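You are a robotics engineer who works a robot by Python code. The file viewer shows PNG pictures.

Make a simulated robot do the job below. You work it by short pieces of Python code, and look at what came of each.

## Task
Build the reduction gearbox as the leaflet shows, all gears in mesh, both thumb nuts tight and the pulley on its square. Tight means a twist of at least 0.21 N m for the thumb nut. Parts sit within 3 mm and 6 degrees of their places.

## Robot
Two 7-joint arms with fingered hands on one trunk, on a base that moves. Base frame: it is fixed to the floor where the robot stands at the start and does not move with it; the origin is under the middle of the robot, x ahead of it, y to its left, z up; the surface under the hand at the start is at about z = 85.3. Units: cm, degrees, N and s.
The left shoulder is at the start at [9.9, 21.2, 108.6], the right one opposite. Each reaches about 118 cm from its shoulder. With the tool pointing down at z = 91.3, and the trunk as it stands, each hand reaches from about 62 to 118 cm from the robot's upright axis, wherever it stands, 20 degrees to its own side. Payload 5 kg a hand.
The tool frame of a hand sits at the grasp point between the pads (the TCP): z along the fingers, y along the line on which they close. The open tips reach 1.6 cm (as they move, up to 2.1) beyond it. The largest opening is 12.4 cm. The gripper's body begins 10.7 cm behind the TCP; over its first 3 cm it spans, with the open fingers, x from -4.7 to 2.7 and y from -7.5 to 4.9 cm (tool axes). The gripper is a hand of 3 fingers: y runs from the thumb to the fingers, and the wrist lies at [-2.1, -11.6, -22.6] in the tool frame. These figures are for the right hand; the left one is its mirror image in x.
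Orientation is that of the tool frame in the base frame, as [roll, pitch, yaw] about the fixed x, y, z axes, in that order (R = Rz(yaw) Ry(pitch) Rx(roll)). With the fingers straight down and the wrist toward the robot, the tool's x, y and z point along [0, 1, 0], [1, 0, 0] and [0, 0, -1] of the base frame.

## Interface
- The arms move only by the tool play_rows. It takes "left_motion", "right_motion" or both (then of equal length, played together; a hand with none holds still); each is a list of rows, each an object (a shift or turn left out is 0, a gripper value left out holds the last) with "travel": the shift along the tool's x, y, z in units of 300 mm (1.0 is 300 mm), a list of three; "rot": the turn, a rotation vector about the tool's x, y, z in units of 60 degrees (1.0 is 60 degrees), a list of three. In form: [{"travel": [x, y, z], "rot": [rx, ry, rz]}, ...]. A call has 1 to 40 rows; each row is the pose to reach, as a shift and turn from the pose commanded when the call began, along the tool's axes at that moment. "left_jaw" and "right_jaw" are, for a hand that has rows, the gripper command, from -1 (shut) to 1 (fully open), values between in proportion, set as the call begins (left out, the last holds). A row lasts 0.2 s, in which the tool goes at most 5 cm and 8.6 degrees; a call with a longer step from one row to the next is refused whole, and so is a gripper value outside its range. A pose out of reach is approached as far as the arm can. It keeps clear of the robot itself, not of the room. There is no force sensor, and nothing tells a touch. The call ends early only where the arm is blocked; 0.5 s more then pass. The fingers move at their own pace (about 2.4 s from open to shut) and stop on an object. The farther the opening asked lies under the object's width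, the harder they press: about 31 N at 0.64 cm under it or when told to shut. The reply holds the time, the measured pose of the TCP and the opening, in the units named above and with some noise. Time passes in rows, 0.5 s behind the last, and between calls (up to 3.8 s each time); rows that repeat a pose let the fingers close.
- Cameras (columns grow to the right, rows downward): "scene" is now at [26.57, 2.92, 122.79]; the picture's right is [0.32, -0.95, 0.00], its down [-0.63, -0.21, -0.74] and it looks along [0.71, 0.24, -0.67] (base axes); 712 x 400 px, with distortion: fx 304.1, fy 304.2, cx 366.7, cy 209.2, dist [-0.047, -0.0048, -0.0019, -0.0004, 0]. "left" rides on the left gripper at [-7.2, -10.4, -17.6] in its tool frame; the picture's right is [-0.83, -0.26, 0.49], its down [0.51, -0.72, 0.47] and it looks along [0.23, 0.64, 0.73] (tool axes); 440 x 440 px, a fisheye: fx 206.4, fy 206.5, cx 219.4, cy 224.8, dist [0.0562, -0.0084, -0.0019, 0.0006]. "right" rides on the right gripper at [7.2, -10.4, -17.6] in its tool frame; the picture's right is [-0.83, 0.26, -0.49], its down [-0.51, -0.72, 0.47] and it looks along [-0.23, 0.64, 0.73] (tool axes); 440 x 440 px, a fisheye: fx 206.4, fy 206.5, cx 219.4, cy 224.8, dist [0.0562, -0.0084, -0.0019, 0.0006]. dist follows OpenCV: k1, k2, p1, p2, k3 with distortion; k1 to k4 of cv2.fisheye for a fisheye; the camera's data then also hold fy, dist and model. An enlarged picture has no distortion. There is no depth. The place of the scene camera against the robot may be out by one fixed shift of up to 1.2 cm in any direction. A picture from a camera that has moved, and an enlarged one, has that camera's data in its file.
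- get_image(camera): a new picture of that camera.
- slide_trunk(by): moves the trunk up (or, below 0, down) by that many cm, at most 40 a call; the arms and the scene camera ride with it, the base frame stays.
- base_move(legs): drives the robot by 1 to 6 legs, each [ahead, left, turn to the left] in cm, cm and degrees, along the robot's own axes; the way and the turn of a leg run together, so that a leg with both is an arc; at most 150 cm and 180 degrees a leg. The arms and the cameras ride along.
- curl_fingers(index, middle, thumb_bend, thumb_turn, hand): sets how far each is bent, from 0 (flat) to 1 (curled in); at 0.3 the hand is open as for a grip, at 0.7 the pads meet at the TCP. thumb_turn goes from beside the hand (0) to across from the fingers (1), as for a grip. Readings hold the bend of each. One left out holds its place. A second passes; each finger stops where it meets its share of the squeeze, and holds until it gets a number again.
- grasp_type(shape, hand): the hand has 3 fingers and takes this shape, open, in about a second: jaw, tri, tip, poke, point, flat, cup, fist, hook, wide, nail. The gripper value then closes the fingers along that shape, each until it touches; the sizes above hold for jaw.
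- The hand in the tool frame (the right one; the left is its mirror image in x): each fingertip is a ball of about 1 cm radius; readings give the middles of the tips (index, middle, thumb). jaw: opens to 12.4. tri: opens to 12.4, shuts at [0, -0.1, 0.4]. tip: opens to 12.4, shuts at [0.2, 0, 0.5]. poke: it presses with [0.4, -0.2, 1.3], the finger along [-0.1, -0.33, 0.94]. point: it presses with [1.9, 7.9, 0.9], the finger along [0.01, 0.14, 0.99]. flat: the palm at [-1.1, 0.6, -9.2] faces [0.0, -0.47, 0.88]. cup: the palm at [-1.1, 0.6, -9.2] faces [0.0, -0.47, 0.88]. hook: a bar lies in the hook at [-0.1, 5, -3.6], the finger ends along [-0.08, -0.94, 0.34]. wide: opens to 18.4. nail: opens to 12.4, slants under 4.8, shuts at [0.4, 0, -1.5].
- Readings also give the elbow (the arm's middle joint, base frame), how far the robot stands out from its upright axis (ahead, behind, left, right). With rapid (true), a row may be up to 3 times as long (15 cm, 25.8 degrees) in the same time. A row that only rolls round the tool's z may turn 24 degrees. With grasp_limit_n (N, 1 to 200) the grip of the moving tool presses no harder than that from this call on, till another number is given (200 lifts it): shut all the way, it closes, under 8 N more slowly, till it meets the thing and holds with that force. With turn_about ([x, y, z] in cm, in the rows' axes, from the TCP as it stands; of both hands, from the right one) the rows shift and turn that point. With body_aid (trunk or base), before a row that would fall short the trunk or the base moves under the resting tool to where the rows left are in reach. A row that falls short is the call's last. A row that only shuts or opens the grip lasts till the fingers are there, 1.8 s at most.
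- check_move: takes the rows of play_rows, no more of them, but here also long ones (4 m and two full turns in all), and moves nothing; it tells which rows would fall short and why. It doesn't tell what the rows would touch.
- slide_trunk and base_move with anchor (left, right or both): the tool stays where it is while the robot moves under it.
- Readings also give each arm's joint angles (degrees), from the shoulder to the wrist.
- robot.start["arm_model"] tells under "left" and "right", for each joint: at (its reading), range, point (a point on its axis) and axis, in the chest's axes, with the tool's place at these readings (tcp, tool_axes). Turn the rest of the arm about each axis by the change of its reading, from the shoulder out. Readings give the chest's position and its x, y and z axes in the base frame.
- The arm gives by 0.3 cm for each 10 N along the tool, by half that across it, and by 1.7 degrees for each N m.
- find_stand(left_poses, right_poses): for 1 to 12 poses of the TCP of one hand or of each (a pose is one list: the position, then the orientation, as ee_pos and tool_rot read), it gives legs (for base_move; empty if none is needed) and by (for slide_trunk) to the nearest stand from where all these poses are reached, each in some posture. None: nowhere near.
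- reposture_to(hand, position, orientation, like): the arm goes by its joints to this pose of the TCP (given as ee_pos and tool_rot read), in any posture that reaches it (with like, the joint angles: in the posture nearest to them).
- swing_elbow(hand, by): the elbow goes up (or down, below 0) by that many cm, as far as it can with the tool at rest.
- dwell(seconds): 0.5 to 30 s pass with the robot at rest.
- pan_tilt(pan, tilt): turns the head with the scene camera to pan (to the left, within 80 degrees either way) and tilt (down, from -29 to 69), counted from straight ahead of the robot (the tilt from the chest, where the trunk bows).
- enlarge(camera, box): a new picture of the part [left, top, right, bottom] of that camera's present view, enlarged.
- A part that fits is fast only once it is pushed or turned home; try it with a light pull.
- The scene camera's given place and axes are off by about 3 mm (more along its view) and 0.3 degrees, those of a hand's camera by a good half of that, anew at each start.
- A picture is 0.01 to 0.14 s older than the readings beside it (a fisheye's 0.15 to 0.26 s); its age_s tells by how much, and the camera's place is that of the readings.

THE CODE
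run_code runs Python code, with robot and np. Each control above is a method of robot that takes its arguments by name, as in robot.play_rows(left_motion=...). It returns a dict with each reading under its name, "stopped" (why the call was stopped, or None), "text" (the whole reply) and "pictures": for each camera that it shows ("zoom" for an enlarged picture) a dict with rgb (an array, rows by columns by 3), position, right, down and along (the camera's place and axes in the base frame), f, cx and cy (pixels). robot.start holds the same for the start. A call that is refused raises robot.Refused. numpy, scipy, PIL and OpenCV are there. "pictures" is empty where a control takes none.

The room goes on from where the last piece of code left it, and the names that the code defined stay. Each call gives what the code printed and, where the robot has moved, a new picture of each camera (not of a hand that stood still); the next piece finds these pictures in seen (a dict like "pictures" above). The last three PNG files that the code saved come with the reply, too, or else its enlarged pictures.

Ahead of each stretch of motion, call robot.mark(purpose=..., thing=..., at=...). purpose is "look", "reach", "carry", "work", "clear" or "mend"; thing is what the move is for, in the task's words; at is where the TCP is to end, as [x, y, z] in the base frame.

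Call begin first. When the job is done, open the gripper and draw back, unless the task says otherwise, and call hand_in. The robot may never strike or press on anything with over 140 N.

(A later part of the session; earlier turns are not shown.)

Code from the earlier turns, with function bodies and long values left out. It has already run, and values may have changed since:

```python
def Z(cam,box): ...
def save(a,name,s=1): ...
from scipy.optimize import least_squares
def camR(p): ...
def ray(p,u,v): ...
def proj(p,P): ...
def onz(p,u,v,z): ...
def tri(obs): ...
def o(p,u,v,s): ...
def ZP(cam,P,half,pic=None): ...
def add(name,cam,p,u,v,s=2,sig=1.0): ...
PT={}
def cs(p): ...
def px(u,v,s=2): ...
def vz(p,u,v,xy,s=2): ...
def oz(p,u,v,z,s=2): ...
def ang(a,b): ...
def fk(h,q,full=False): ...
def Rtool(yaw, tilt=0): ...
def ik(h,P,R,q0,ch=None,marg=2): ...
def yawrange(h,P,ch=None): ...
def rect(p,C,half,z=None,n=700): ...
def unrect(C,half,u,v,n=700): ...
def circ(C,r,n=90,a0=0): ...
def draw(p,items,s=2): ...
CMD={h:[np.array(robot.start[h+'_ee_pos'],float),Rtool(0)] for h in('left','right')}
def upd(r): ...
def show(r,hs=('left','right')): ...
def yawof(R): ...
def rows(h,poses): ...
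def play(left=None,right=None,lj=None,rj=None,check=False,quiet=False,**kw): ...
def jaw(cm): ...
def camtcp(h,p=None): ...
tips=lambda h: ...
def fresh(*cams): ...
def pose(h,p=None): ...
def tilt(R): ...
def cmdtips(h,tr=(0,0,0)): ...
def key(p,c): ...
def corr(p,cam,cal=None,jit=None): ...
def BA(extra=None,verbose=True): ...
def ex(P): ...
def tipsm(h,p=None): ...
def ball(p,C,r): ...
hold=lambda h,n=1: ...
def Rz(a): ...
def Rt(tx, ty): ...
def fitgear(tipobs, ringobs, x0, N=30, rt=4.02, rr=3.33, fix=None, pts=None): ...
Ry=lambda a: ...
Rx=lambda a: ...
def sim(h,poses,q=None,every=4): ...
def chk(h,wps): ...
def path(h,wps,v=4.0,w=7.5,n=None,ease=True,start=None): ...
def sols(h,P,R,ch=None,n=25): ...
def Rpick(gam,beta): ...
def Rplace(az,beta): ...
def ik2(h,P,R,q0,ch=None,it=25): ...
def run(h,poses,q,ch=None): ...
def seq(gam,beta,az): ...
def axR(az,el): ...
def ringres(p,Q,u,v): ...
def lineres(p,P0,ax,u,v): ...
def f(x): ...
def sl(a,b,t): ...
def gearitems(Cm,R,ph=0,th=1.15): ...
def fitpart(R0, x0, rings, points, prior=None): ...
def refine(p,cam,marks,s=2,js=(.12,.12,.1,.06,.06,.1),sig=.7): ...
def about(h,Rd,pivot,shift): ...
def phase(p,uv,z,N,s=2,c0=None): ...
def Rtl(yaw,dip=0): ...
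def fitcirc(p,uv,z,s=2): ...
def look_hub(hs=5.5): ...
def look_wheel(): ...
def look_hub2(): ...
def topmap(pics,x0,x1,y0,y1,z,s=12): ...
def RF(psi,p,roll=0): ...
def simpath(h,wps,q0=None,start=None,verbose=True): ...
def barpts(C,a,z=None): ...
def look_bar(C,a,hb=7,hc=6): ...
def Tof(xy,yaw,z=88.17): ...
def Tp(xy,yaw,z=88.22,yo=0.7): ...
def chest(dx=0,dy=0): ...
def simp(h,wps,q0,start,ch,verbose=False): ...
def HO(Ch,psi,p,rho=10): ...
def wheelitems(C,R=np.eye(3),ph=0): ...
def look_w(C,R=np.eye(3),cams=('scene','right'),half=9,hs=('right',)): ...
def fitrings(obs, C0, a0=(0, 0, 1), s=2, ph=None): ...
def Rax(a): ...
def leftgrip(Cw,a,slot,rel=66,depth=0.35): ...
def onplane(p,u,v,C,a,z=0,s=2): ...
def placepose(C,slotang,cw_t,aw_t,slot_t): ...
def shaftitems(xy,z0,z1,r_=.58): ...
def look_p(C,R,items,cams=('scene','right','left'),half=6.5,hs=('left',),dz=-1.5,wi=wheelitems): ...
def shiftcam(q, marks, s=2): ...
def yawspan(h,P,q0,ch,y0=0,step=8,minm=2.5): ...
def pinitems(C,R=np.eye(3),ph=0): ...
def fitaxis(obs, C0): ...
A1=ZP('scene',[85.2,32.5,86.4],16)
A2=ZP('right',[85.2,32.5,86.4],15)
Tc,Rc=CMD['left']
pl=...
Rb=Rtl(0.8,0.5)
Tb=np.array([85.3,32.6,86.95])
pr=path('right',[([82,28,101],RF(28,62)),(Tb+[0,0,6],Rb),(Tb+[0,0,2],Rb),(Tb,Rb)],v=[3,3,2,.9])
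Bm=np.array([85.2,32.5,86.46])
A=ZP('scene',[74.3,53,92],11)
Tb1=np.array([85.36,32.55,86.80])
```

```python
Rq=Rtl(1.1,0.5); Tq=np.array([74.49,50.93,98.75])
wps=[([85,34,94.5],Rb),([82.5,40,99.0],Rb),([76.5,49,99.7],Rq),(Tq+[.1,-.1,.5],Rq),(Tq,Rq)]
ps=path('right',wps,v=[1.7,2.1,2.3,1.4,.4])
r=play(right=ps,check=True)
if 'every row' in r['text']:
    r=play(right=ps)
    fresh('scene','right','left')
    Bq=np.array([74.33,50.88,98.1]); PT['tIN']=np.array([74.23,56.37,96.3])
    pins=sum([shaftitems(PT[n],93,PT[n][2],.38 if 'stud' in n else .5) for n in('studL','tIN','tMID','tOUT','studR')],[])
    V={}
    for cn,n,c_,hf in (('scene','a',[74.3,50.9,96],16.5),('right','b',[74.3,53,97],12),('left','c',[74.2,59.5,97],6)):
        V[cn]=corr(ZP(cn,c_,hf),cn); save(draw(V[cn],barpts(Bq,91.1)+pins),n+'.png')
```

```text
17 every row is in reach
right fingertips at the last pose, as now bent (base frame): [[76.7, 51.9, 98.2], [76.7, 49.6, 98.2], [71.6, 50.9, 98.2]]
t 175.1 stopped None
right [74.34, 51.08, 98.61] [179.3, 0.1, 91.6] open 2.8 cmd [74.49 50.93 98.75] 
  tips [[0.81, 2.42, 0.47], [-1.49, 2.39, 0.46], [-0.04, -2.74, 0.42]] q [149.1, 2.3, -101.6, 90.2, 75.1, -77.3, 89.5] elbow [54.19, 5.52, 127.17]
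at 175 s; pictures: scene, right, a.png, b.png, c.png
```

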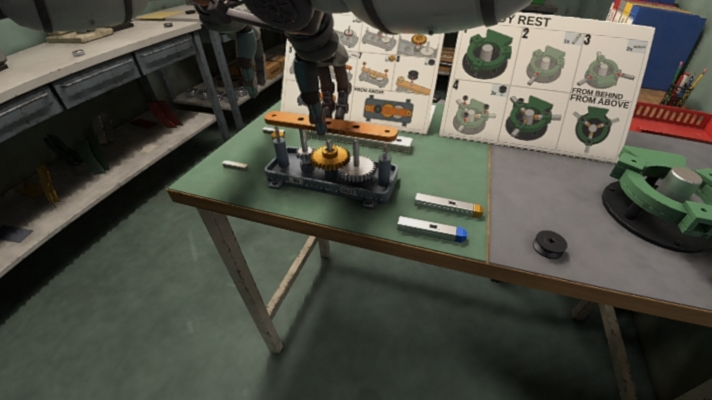

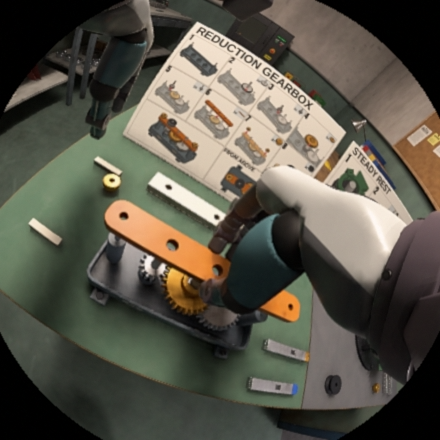

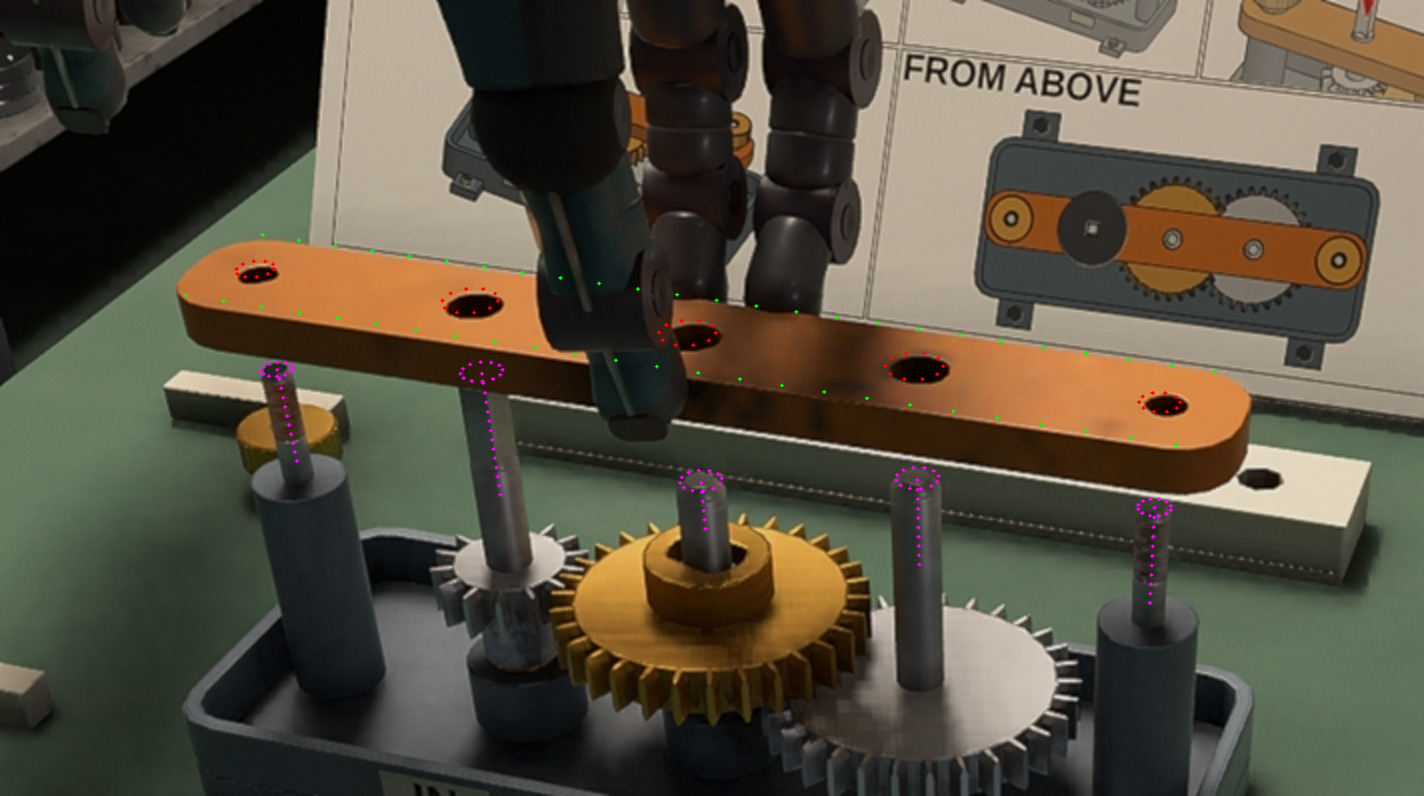

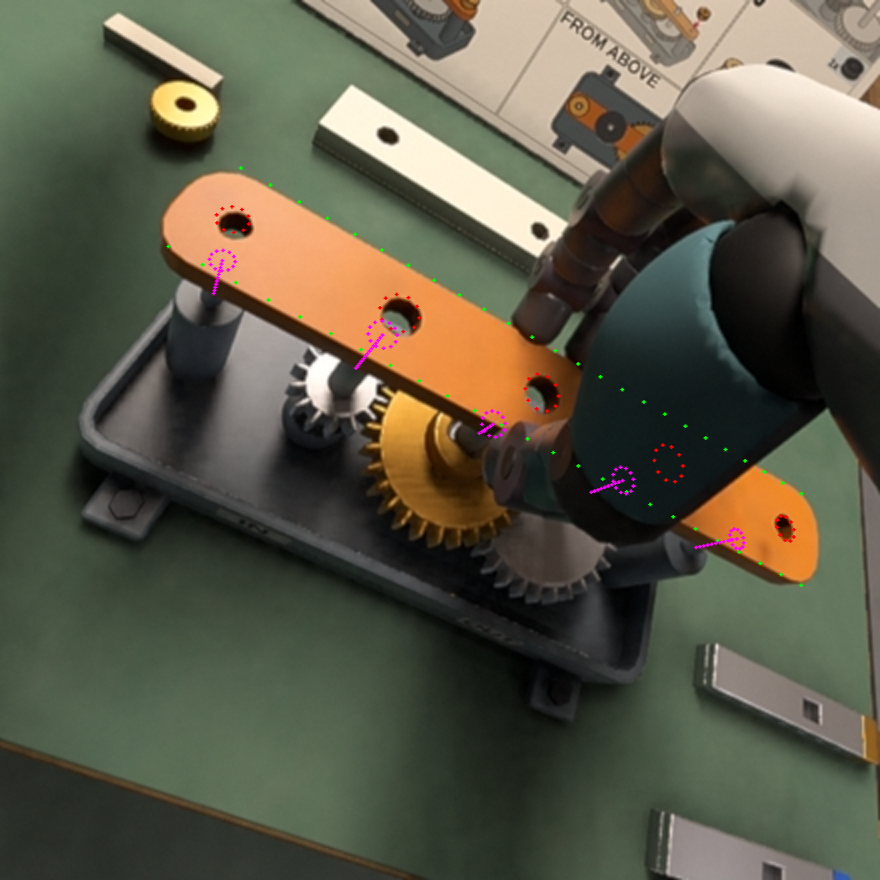

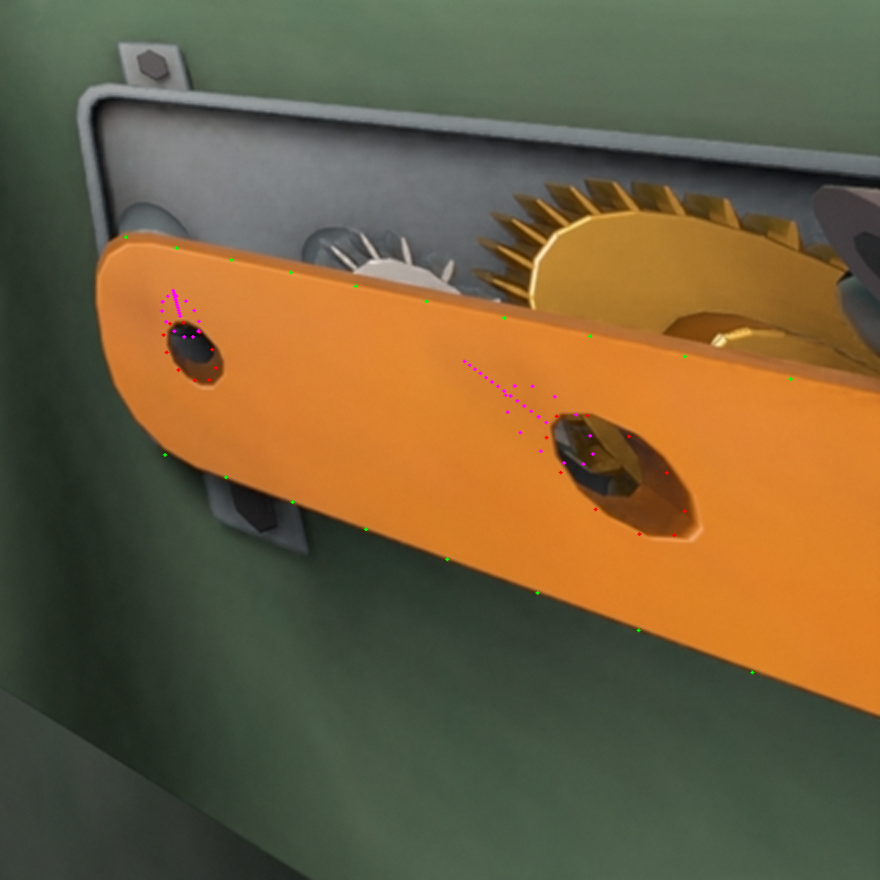

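```python
a=shiftcam(V['scene'],{'studL':(277,370),'tMID':(701,481),'tOUT':(916,478),'studR':(1154,507)})
b=shiftcam(V['right'],{'rackH':(388,135),'nutL':(186,104),(90.88,50.17,87.28):(540,231)})
c=V['left']
def fitbar(obs,C0,a0=91.1):
    def geo(x): 
        u=np.array([np.cos(np.radians(x[3])),np.sin(np.radians(x[3])),np.tan(np.radians(x[4]))]); return x[:3],u/np.linalg.norm(u)
    def f(x):
        C_,u=geo(x); out=[]
        for p,t,uv in obs:
            o_,d=ray(p,*px(*uv,2)); w=C_+t*u-o_; out+=list(w-d*np.dot(w,d))
        return np.array(out)
    r=least_squares(f,np.r_[C0,a0,0]); C_,u=geo(r.x); print('bar',r.x,'rms',np.sqrt((r.fun**2).mean()).round(3),'ends',C_+11.18*u,C_-11.18*u); return r.x
oa=[(a,11.18,(258,274)),(a,5.5,(474,305)),(a,-5.5,(919,369)),(a,-11.18,(1165,405))]
ob=[(b,11.18,(235,224)),(b,5.5,(402,317)),(b,0,(543,394)),(b,-11.18,(785,528))]
oc=[(c,11.18,(196,353)),(c,5.5,(626,477))]
x=fitbar(oa+ob+oc,Bq); fitbar(oa+ob,Bq); fitbar(oa+oc,Bq); fitbar(ob+oc,Bq)
fitbar(oa+[(V['right'],t,uv) for _,t,uv in ob],Bq)
print(PT['studL'],PT['studR'])
```

```text
turn [-0.01  0.01 -0.04] [-0.2 -0.1 -0.2 -0.1  0.4  0.1  0.   0.1]
turn [ 0.07 -0.02  0.  ] [ 0.3  0.2 -0.6 -0.2  0.5  0.1]
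bar [74.32 50.75 98.02 91.32 -0.02] rms 0.016 ends [74.06 61.92 98.02] [74.57 39.57 98.03]
bar [74.3  50.75 98.04 91.45  0.07] rms 0.013 ends [74.02 61.92 98.05] [74.58 39.57 98.02]
bar [74.31 50.75 98.04 91.21 -0.07] rms 0.011 ends [74.08 61.93 98.03] [74.55 39.57 98.06]
bar [74.33 50.73 97.97 91.35  0.01] rms 0.012 ends [74.07 61.9  97.97] [74.59 39.55 97.97]
bar [74.33 50.76 98.02 91.48  0.09] rms 0.011 ends [74.04 61.94 98.04] [74.62 39.58 98.01]
[74.11 62.05 95.51] [74.54 39.7  95.51]
at 175 s; pictures: none, as the robot has not moved
```

```python
T1,R1=about('right',Rz(-.22),x[:3],[0.0,0.125,0])
r=play(right=path('right',[(T1+[0,0,-.3],R1),(T1+[0,0,-1.1],R1)],v=[.2,.3]))
def look_bridge(z):
    fresh('scene','right','left'); Bq=np.array([74.325,50.875,z]); V={}
    for cn,n,c_,hf in (('scene','a',[74.3,50.9,z-1.5],16.5),('right','b',[74.3,53,z-1],12),('left','c',[74.2,59.5,z-1],6)):
        V[cn]=corr(ZP(cn,c_,hf),cn); save(draw(V[cn],barpts(Bq,91.1)+[(np.array([PT[k] for k in('studL','tIN','tMID','tOUT','studR')]),(255,0,255))]),n+'.png')
    return V
V=look_bridge(96.92)
```

```text
t 176.8 stopped None
right [74.28, 51.23, 97.58] [179.4, 0.1, 91.3] open 2.34 cmd [74.49 51.05 97.65] 
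  tips [[0.83, 2.29, 0.49], [-1.58, 2.29, 0.57], [0.08, -2.19, 0.22]] q [148.4, 1.9, -101.9, 90.3, 74.4, -77.3, 90.5] elbow [54.59, 6.06, 126.59]
at 177 s; pictures: scene, right, a.png, b.png, c.png
```

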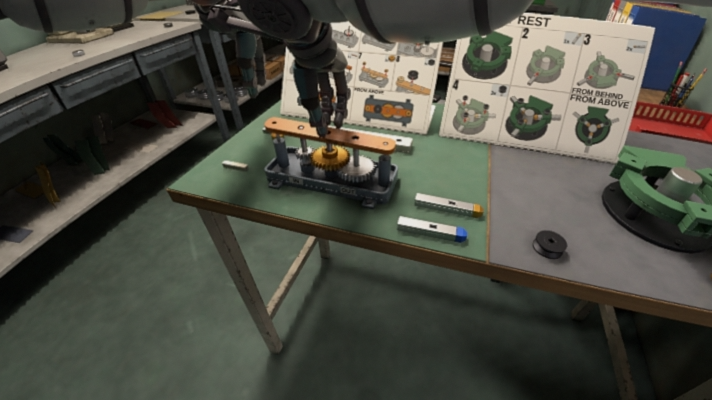

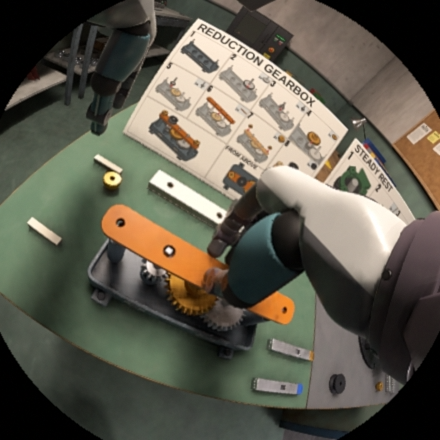

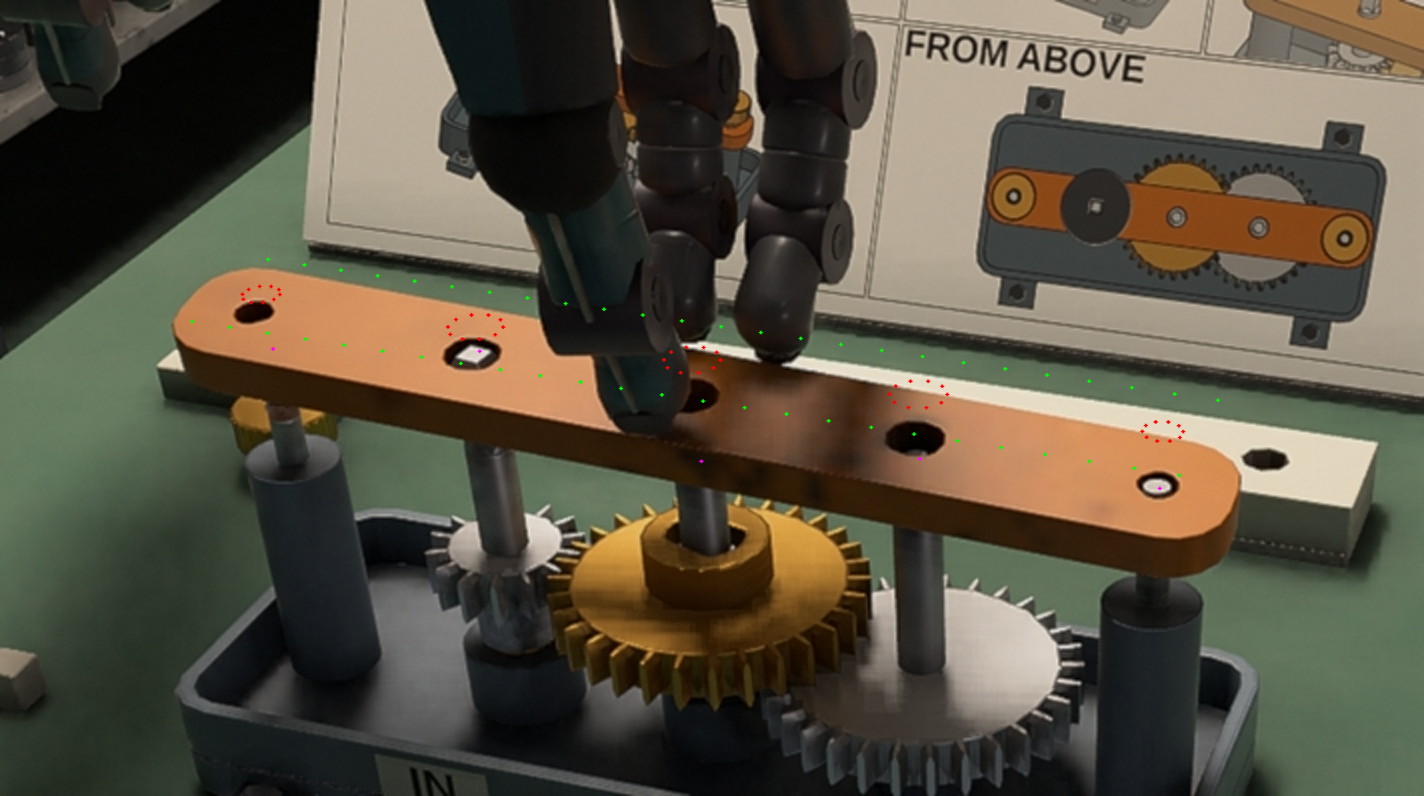

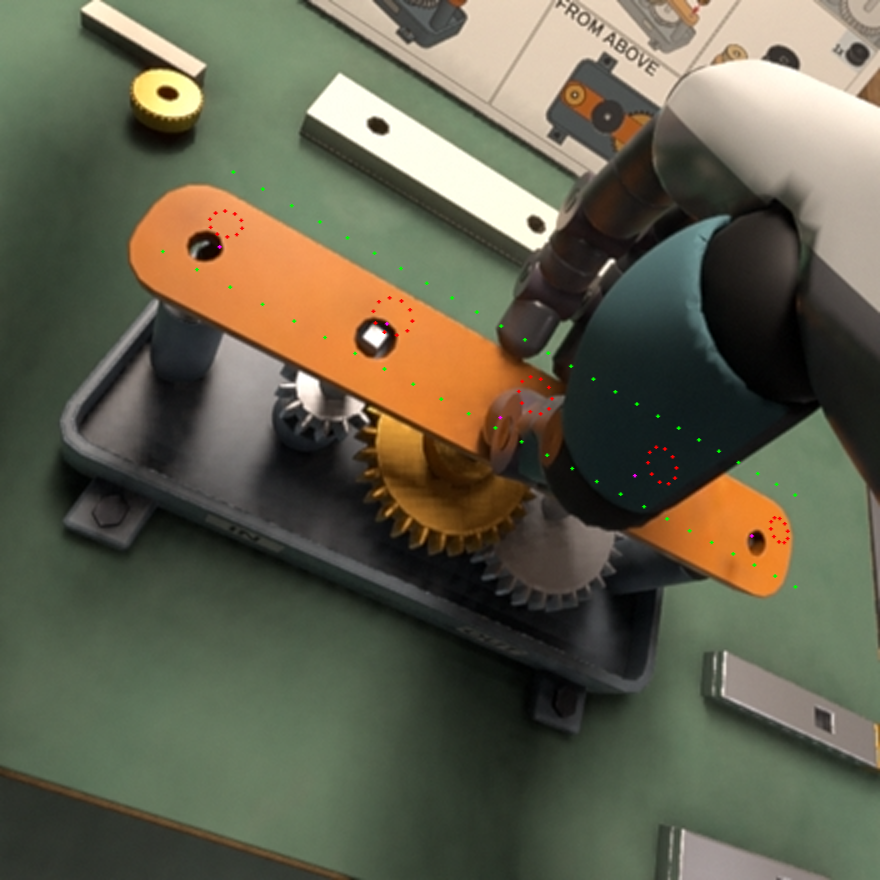

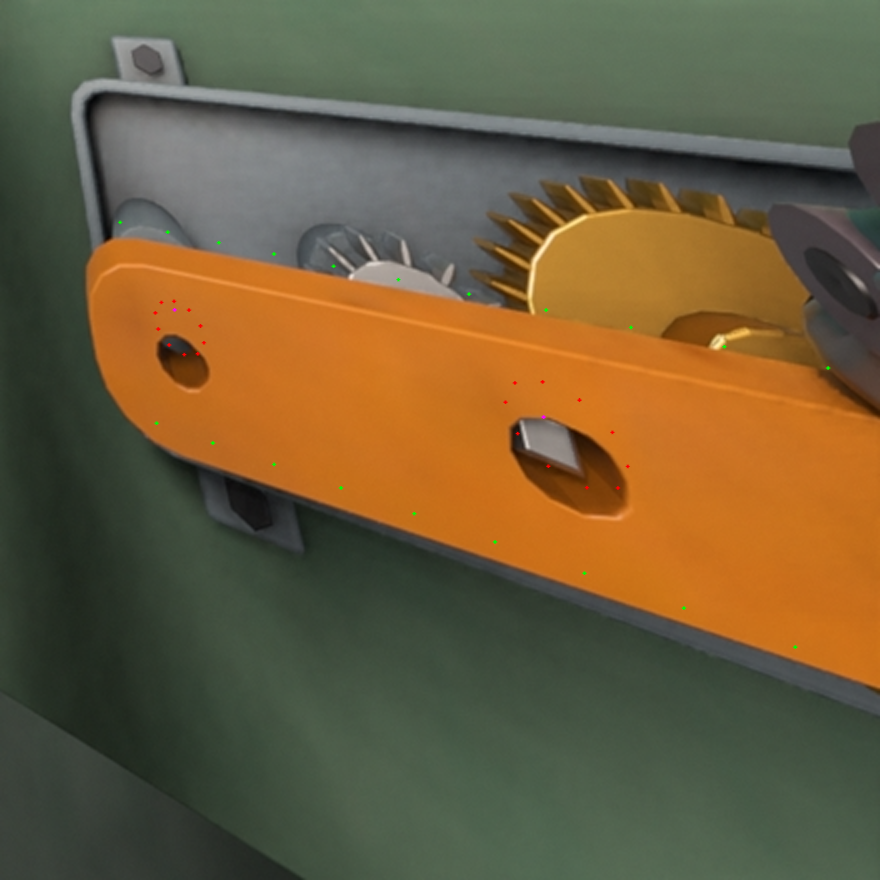

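```python
r=upd(robot.dwell(seconds=0.5)); show(r,['right'])
V=look_bridge(95.9)
```

```text
t 177.3 stopped None
right [74.29, 51.22, 97.55] [179.4, 0.1, 91.3] open 2.6 cmd [74.49 51.05 97.65] 
  tips [[0.79, 2.21, 0.33], [-1.58, 2.29, 0.57], [-0.01, -2.24, 0.25]] q [148.4, 1.9, -101.9, 90.2, 74.4, -77.3, 90.4] elbow [54.59, 6.06, 126.59]
at 177 s; pictures: scene, a.png, b.png, c.png
```

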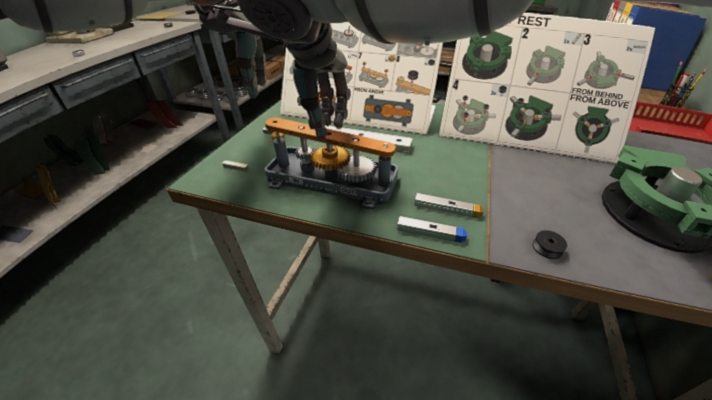

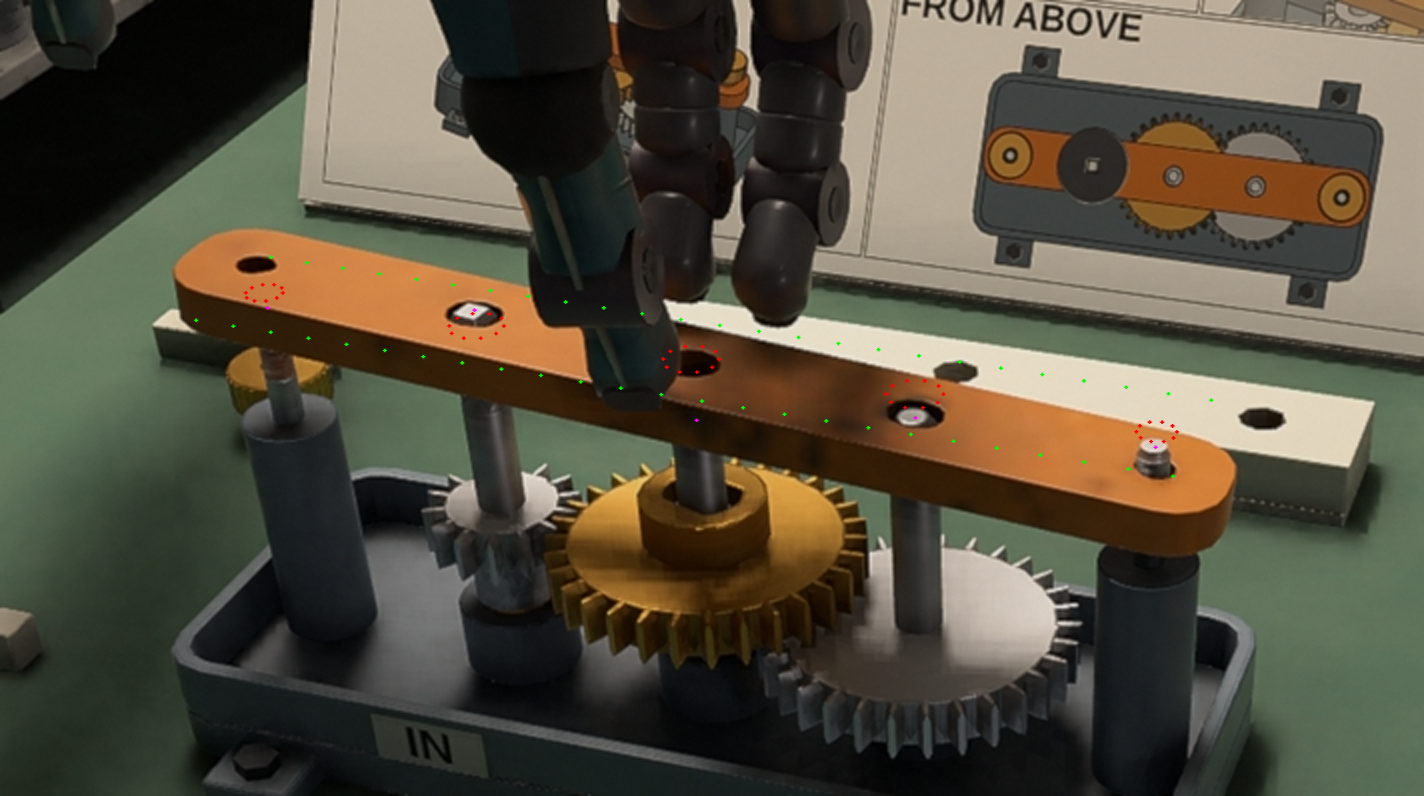

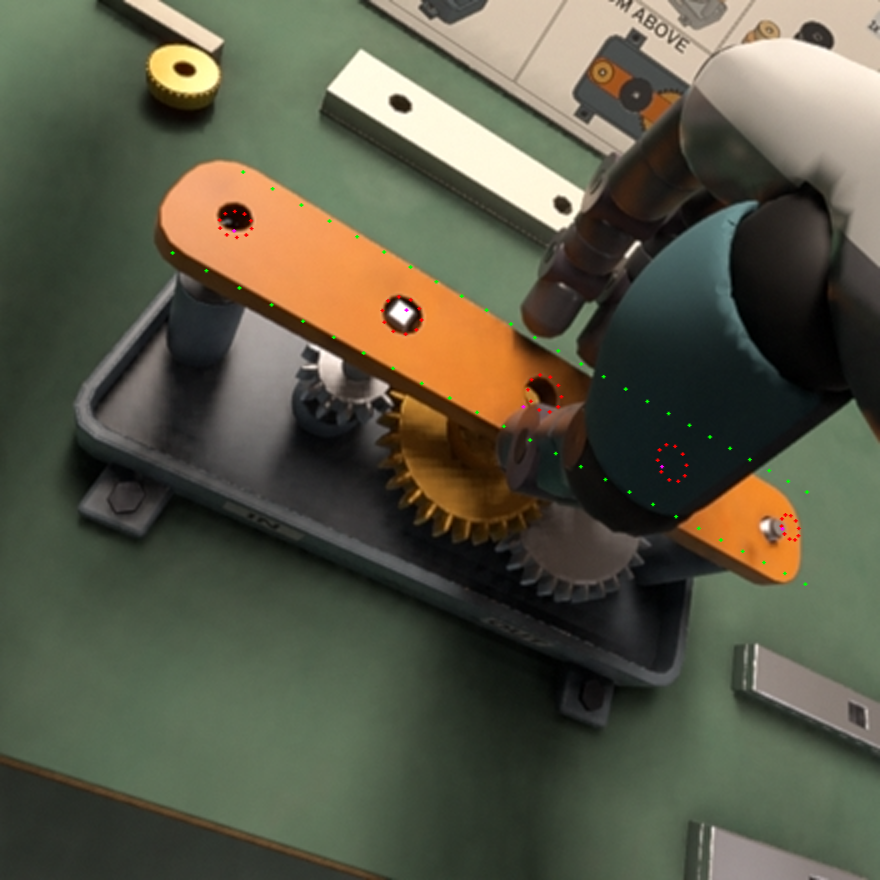

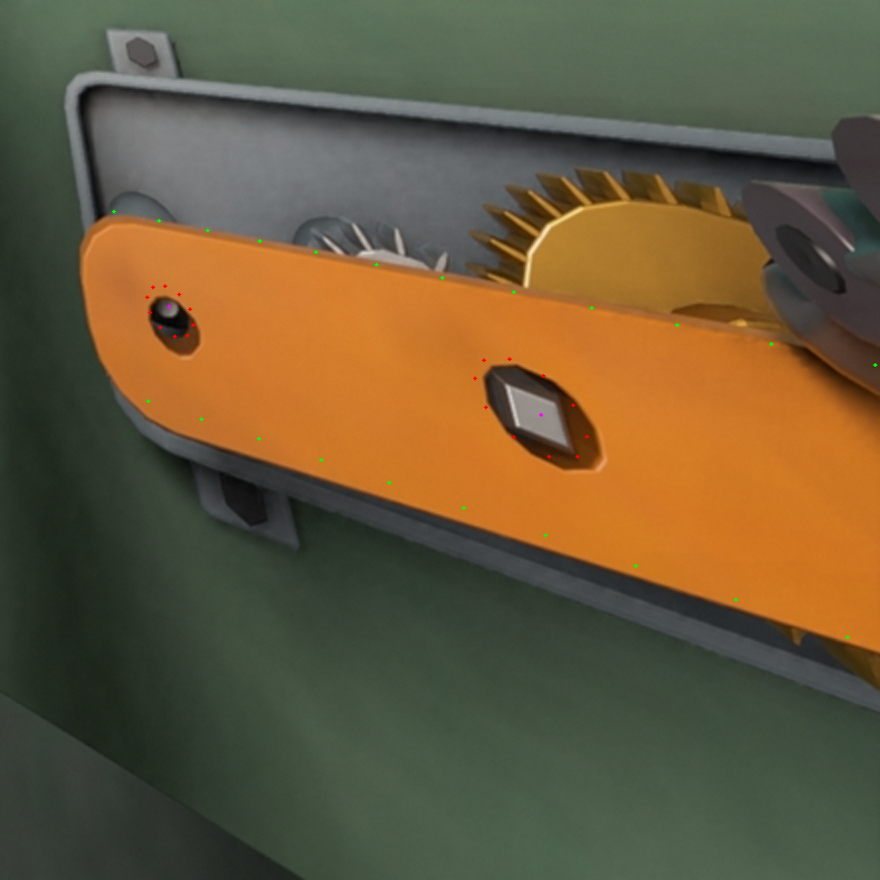

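```python
Zs={}
for cn,n,hf in (('scene','a',3.5),('right','b',2.6),('left','c',2.0)):
    Zs[cn]=corr(ZP(cn,[74.1,62.0,96.0],hf),cn); save(draw(Zs[cn],[(circ(PT['studL'],.38,12,0),(255,0,255))]),n+'.png')
a=shiftcam(V['scene'],{'studR':(1153,446),'tOUT':(912,416),'tIN':(470,311)})
b=shiftcam(V['right'],{'rackH':(400,102),'nutL':(184,69),(90.88,50.17,87.28):(562,204)})
c=V['left']
oa=[(a,11.18,(256,264)),(a,5.5,(474,314)),(a,-5.5,(915,414)),(a,-11.18,(1155,467))]
ob=[(b,11.18,(235,216)),(b,5.5,(402,314)),(b,0,(540,394))]
oc=[(c,11.18,(174,326)),(c,5.5,(545,417))]
x=fitbar(oa+ob+oc,[74.3,50.9,95.8]); fitbar(oa+ob,[74.3,50.9,95.8]); fitbar(oa+oc,[74.3,50.9,95.8])
```

```text
turn [ 0.01 -0.04 -0.11] [-0.4  0.  -0.   0.4  0.4 -0.5]
turn [ 0.11 -0.19 -0.06] [ 0.2  0.3 -0.2 -0.6  0.2  0.3]
bar [74.33 50.83 95.77 91.75  4.5 ] rms 0.032 ends [73.99 61.97 96.64] [74.67 39.69 94.89]
bar [74.31 50.82 95.78 91.93  4.66] rms 0.03 ends [73.94 61.95 96.69] [74.69 39.68 94.88]
bar [74.39 50.83 95.77 91.88  4.72] rms 0.019 ends [74.03 61.97 96.69] [74.76 39.7  94.85]
at 177 s; pictures: a.png, b.png, c.png
```

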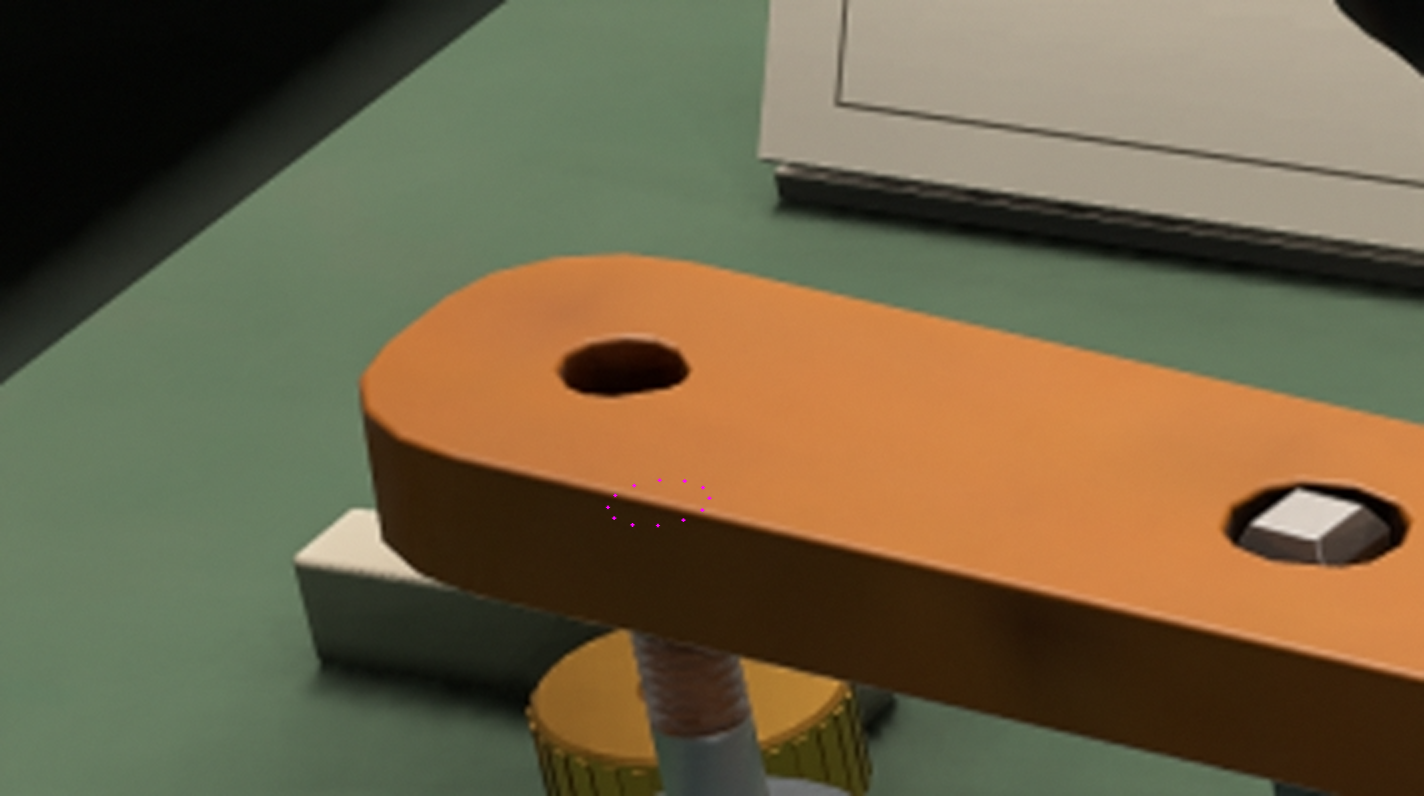

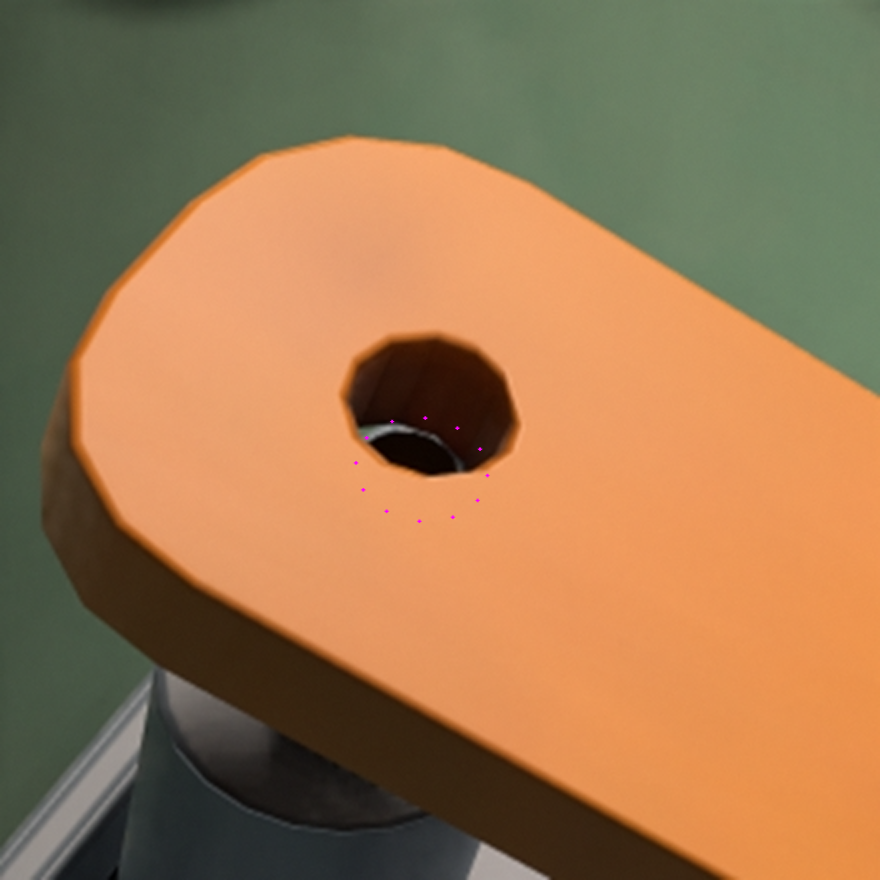

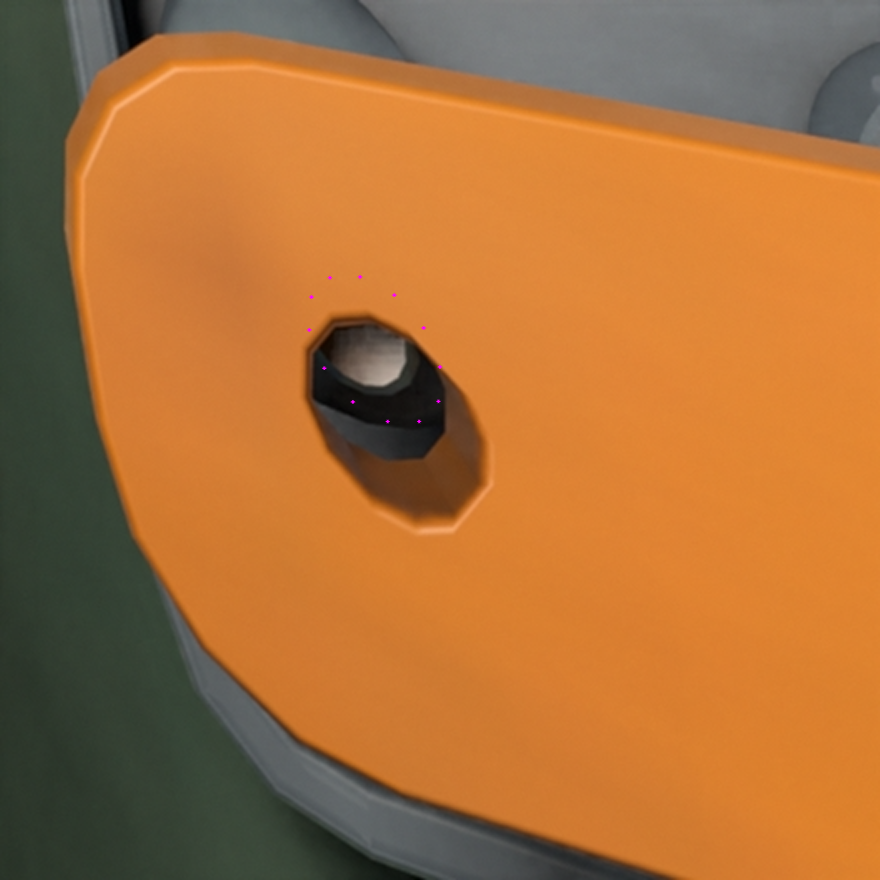

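```python
Bc=np.array([74.33,50.83,95.77]); Rt_=Rz(0.65)@Rx(4.5)
Rg=Rt_@Rtl(1.1,0.0); Tg=Bc+Rt_@np.array([0,0,-0.2])+0.2*Rg[:,0]+0.12*Rg[:,1]-np.array([-.2,.17,-.08])
robot.mark(purpose='mend',thing='bridge',at=Tg.tolist())
Tc,Rc=CMD['right']
r=play(right=hold('right',1)+path('right',[((Tc+Tg)/2+[0,0,.3],sl(Rc,Rg,.7)),(Tg,Rg)],v=[.5,.5],w=2.5),rj=jaw(4.7))
fresh('scene','right'); B,C=look_bar(Bc,91.75); print(Tg)
```

```text
t 179.6 stopped None
right [74.3, 50.85, 95.65] [179.9, -4.4, 92.0] open 4.64 cmd [74.64 50.88 95.67] 
  tips [[0.82, 3.25, 0.37], [-1.56, 3.26, 0.38], [-0.08, -3.38, 0.29]] q [146.5, 4.7, -102.0, 93.0, 72.2, -73.1, 92.9] elbow [54.83, 3.59, 125.15]
cam pose [74.35 50.9  95.7 ]
[[ 3.23  1.03 -0.37]
 [ 3.33 -1.34 -0.57]
 [-3.36 -0.11 -0.37]]
[74.64 50.88 95.67]
at 180 s; pictures: scene, right, b.png, c.png
```

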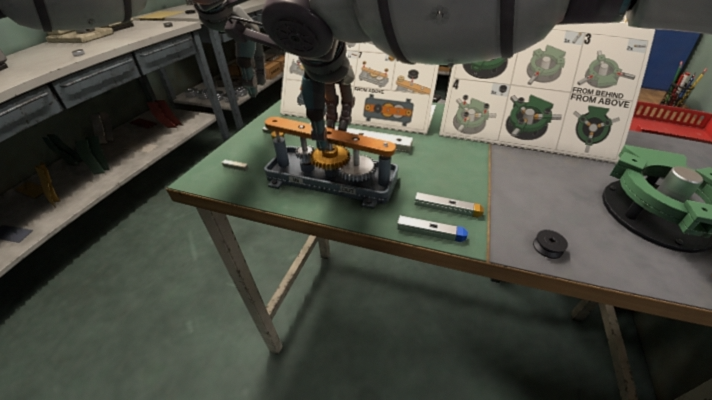

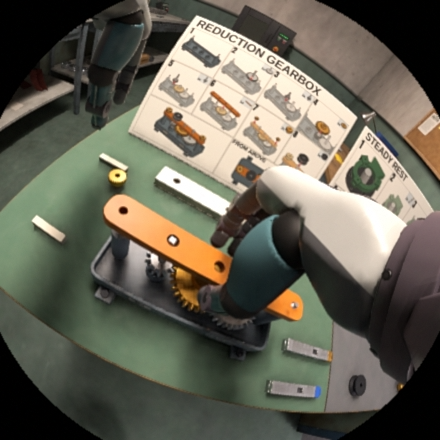

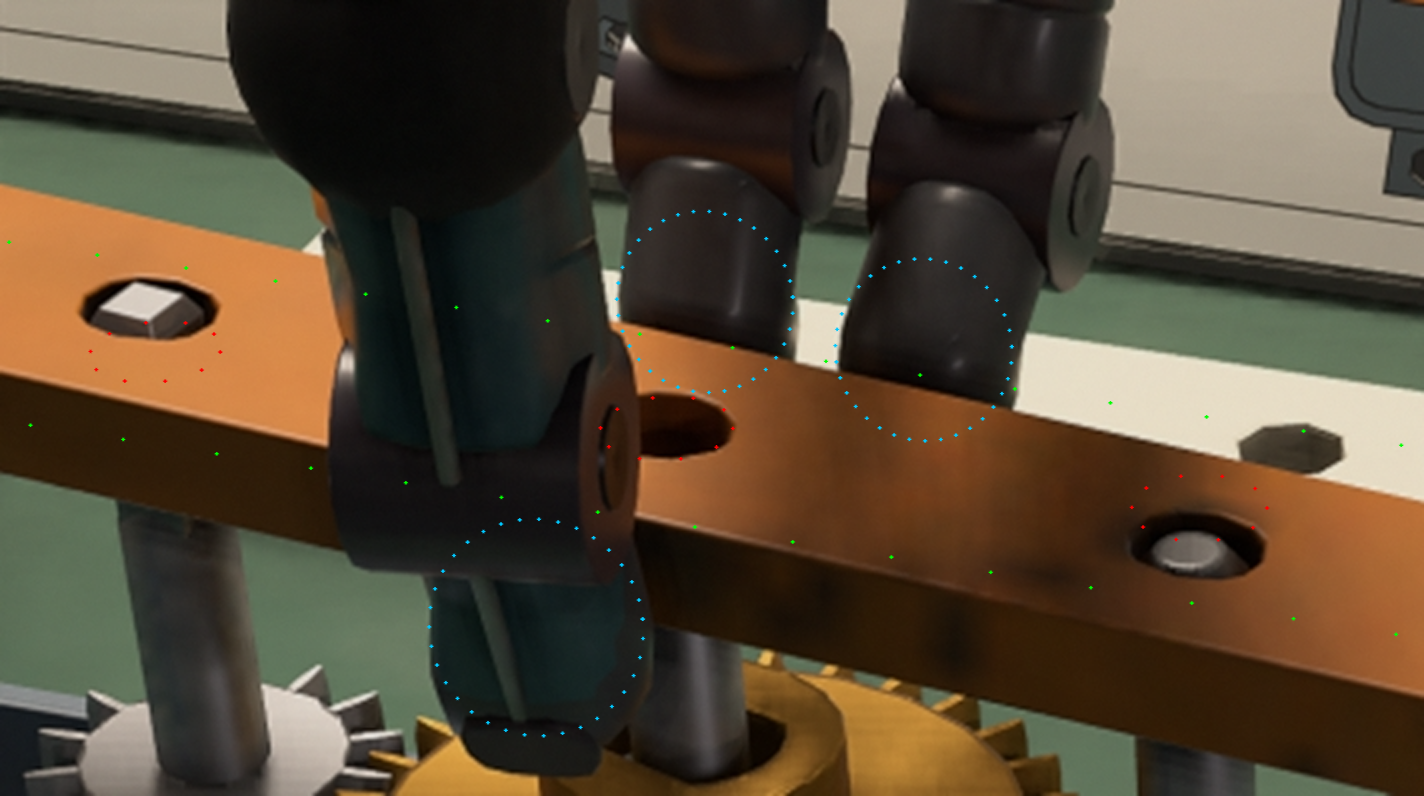

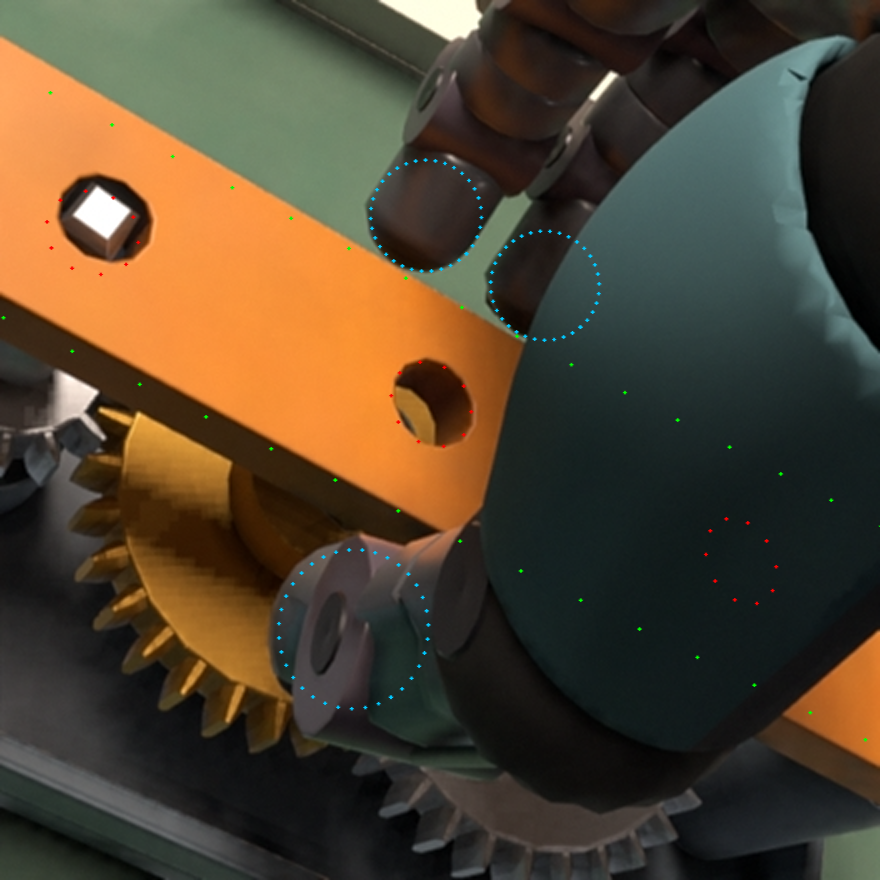

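```python
Tg1=Tg+[0.12,0,-0.1]
r=play(right=path('right',[(Tg1,Rg)],n=2)+[(Tg1,Rg)]*3,rj=jaw(2.55))
piv=np.array([74.6,39.7,94.3])
Ta,Ra=about('right',Rz(-.75),piv,[0,0,0.02])
Tb_,Rb_=about('right',Rz(-.7)@Rx(-2.2),piv,[0,0,0])
robot.mark(purpose='work',thing='bridge',at=[74.5,51.0,93.55])
r=play(right=path('right',[(Ta,Ra)],n=2,ease=False)+path('right',[(Tb_,Rb_)],n=4,start=[Ta,Ra]))
V=look_bridge(95.3)
```

```text
t 181.8 stopped None
right [74.45, 50.87, 95.51] [179.9, -4.4, 92.0] open 2.6 cmd [74.76 50.88 95.57] 
  tips [[0.78, 2.19, 0.45], [-1.67, 2.32, 0.53], [0.04, -2.36, 0.36]] q [146.4, 4.5, -102.0, 92.8, 72.2, -73.1, 92.8] elbow [55.34, 3.69, 124.9]
t 183.1 stopped None
right [74.66, 51.03, 95.04] [179.8, -2.5, 91.5] open 2.6 cmd [74.9  50.92 95.14] 
  tips [[0.78, 2.19, 0.45], [-1.67, 2.32, 0.53], [0.04, -2.39, 0.28]] q [146.4, 3.3, -102.6, 91.6, 72.3, -74.5, 92.4] elbow [55.11, 4.86, 124.42]
at 183 s; pictures: scene, right, a.png, b.png, c.png
```

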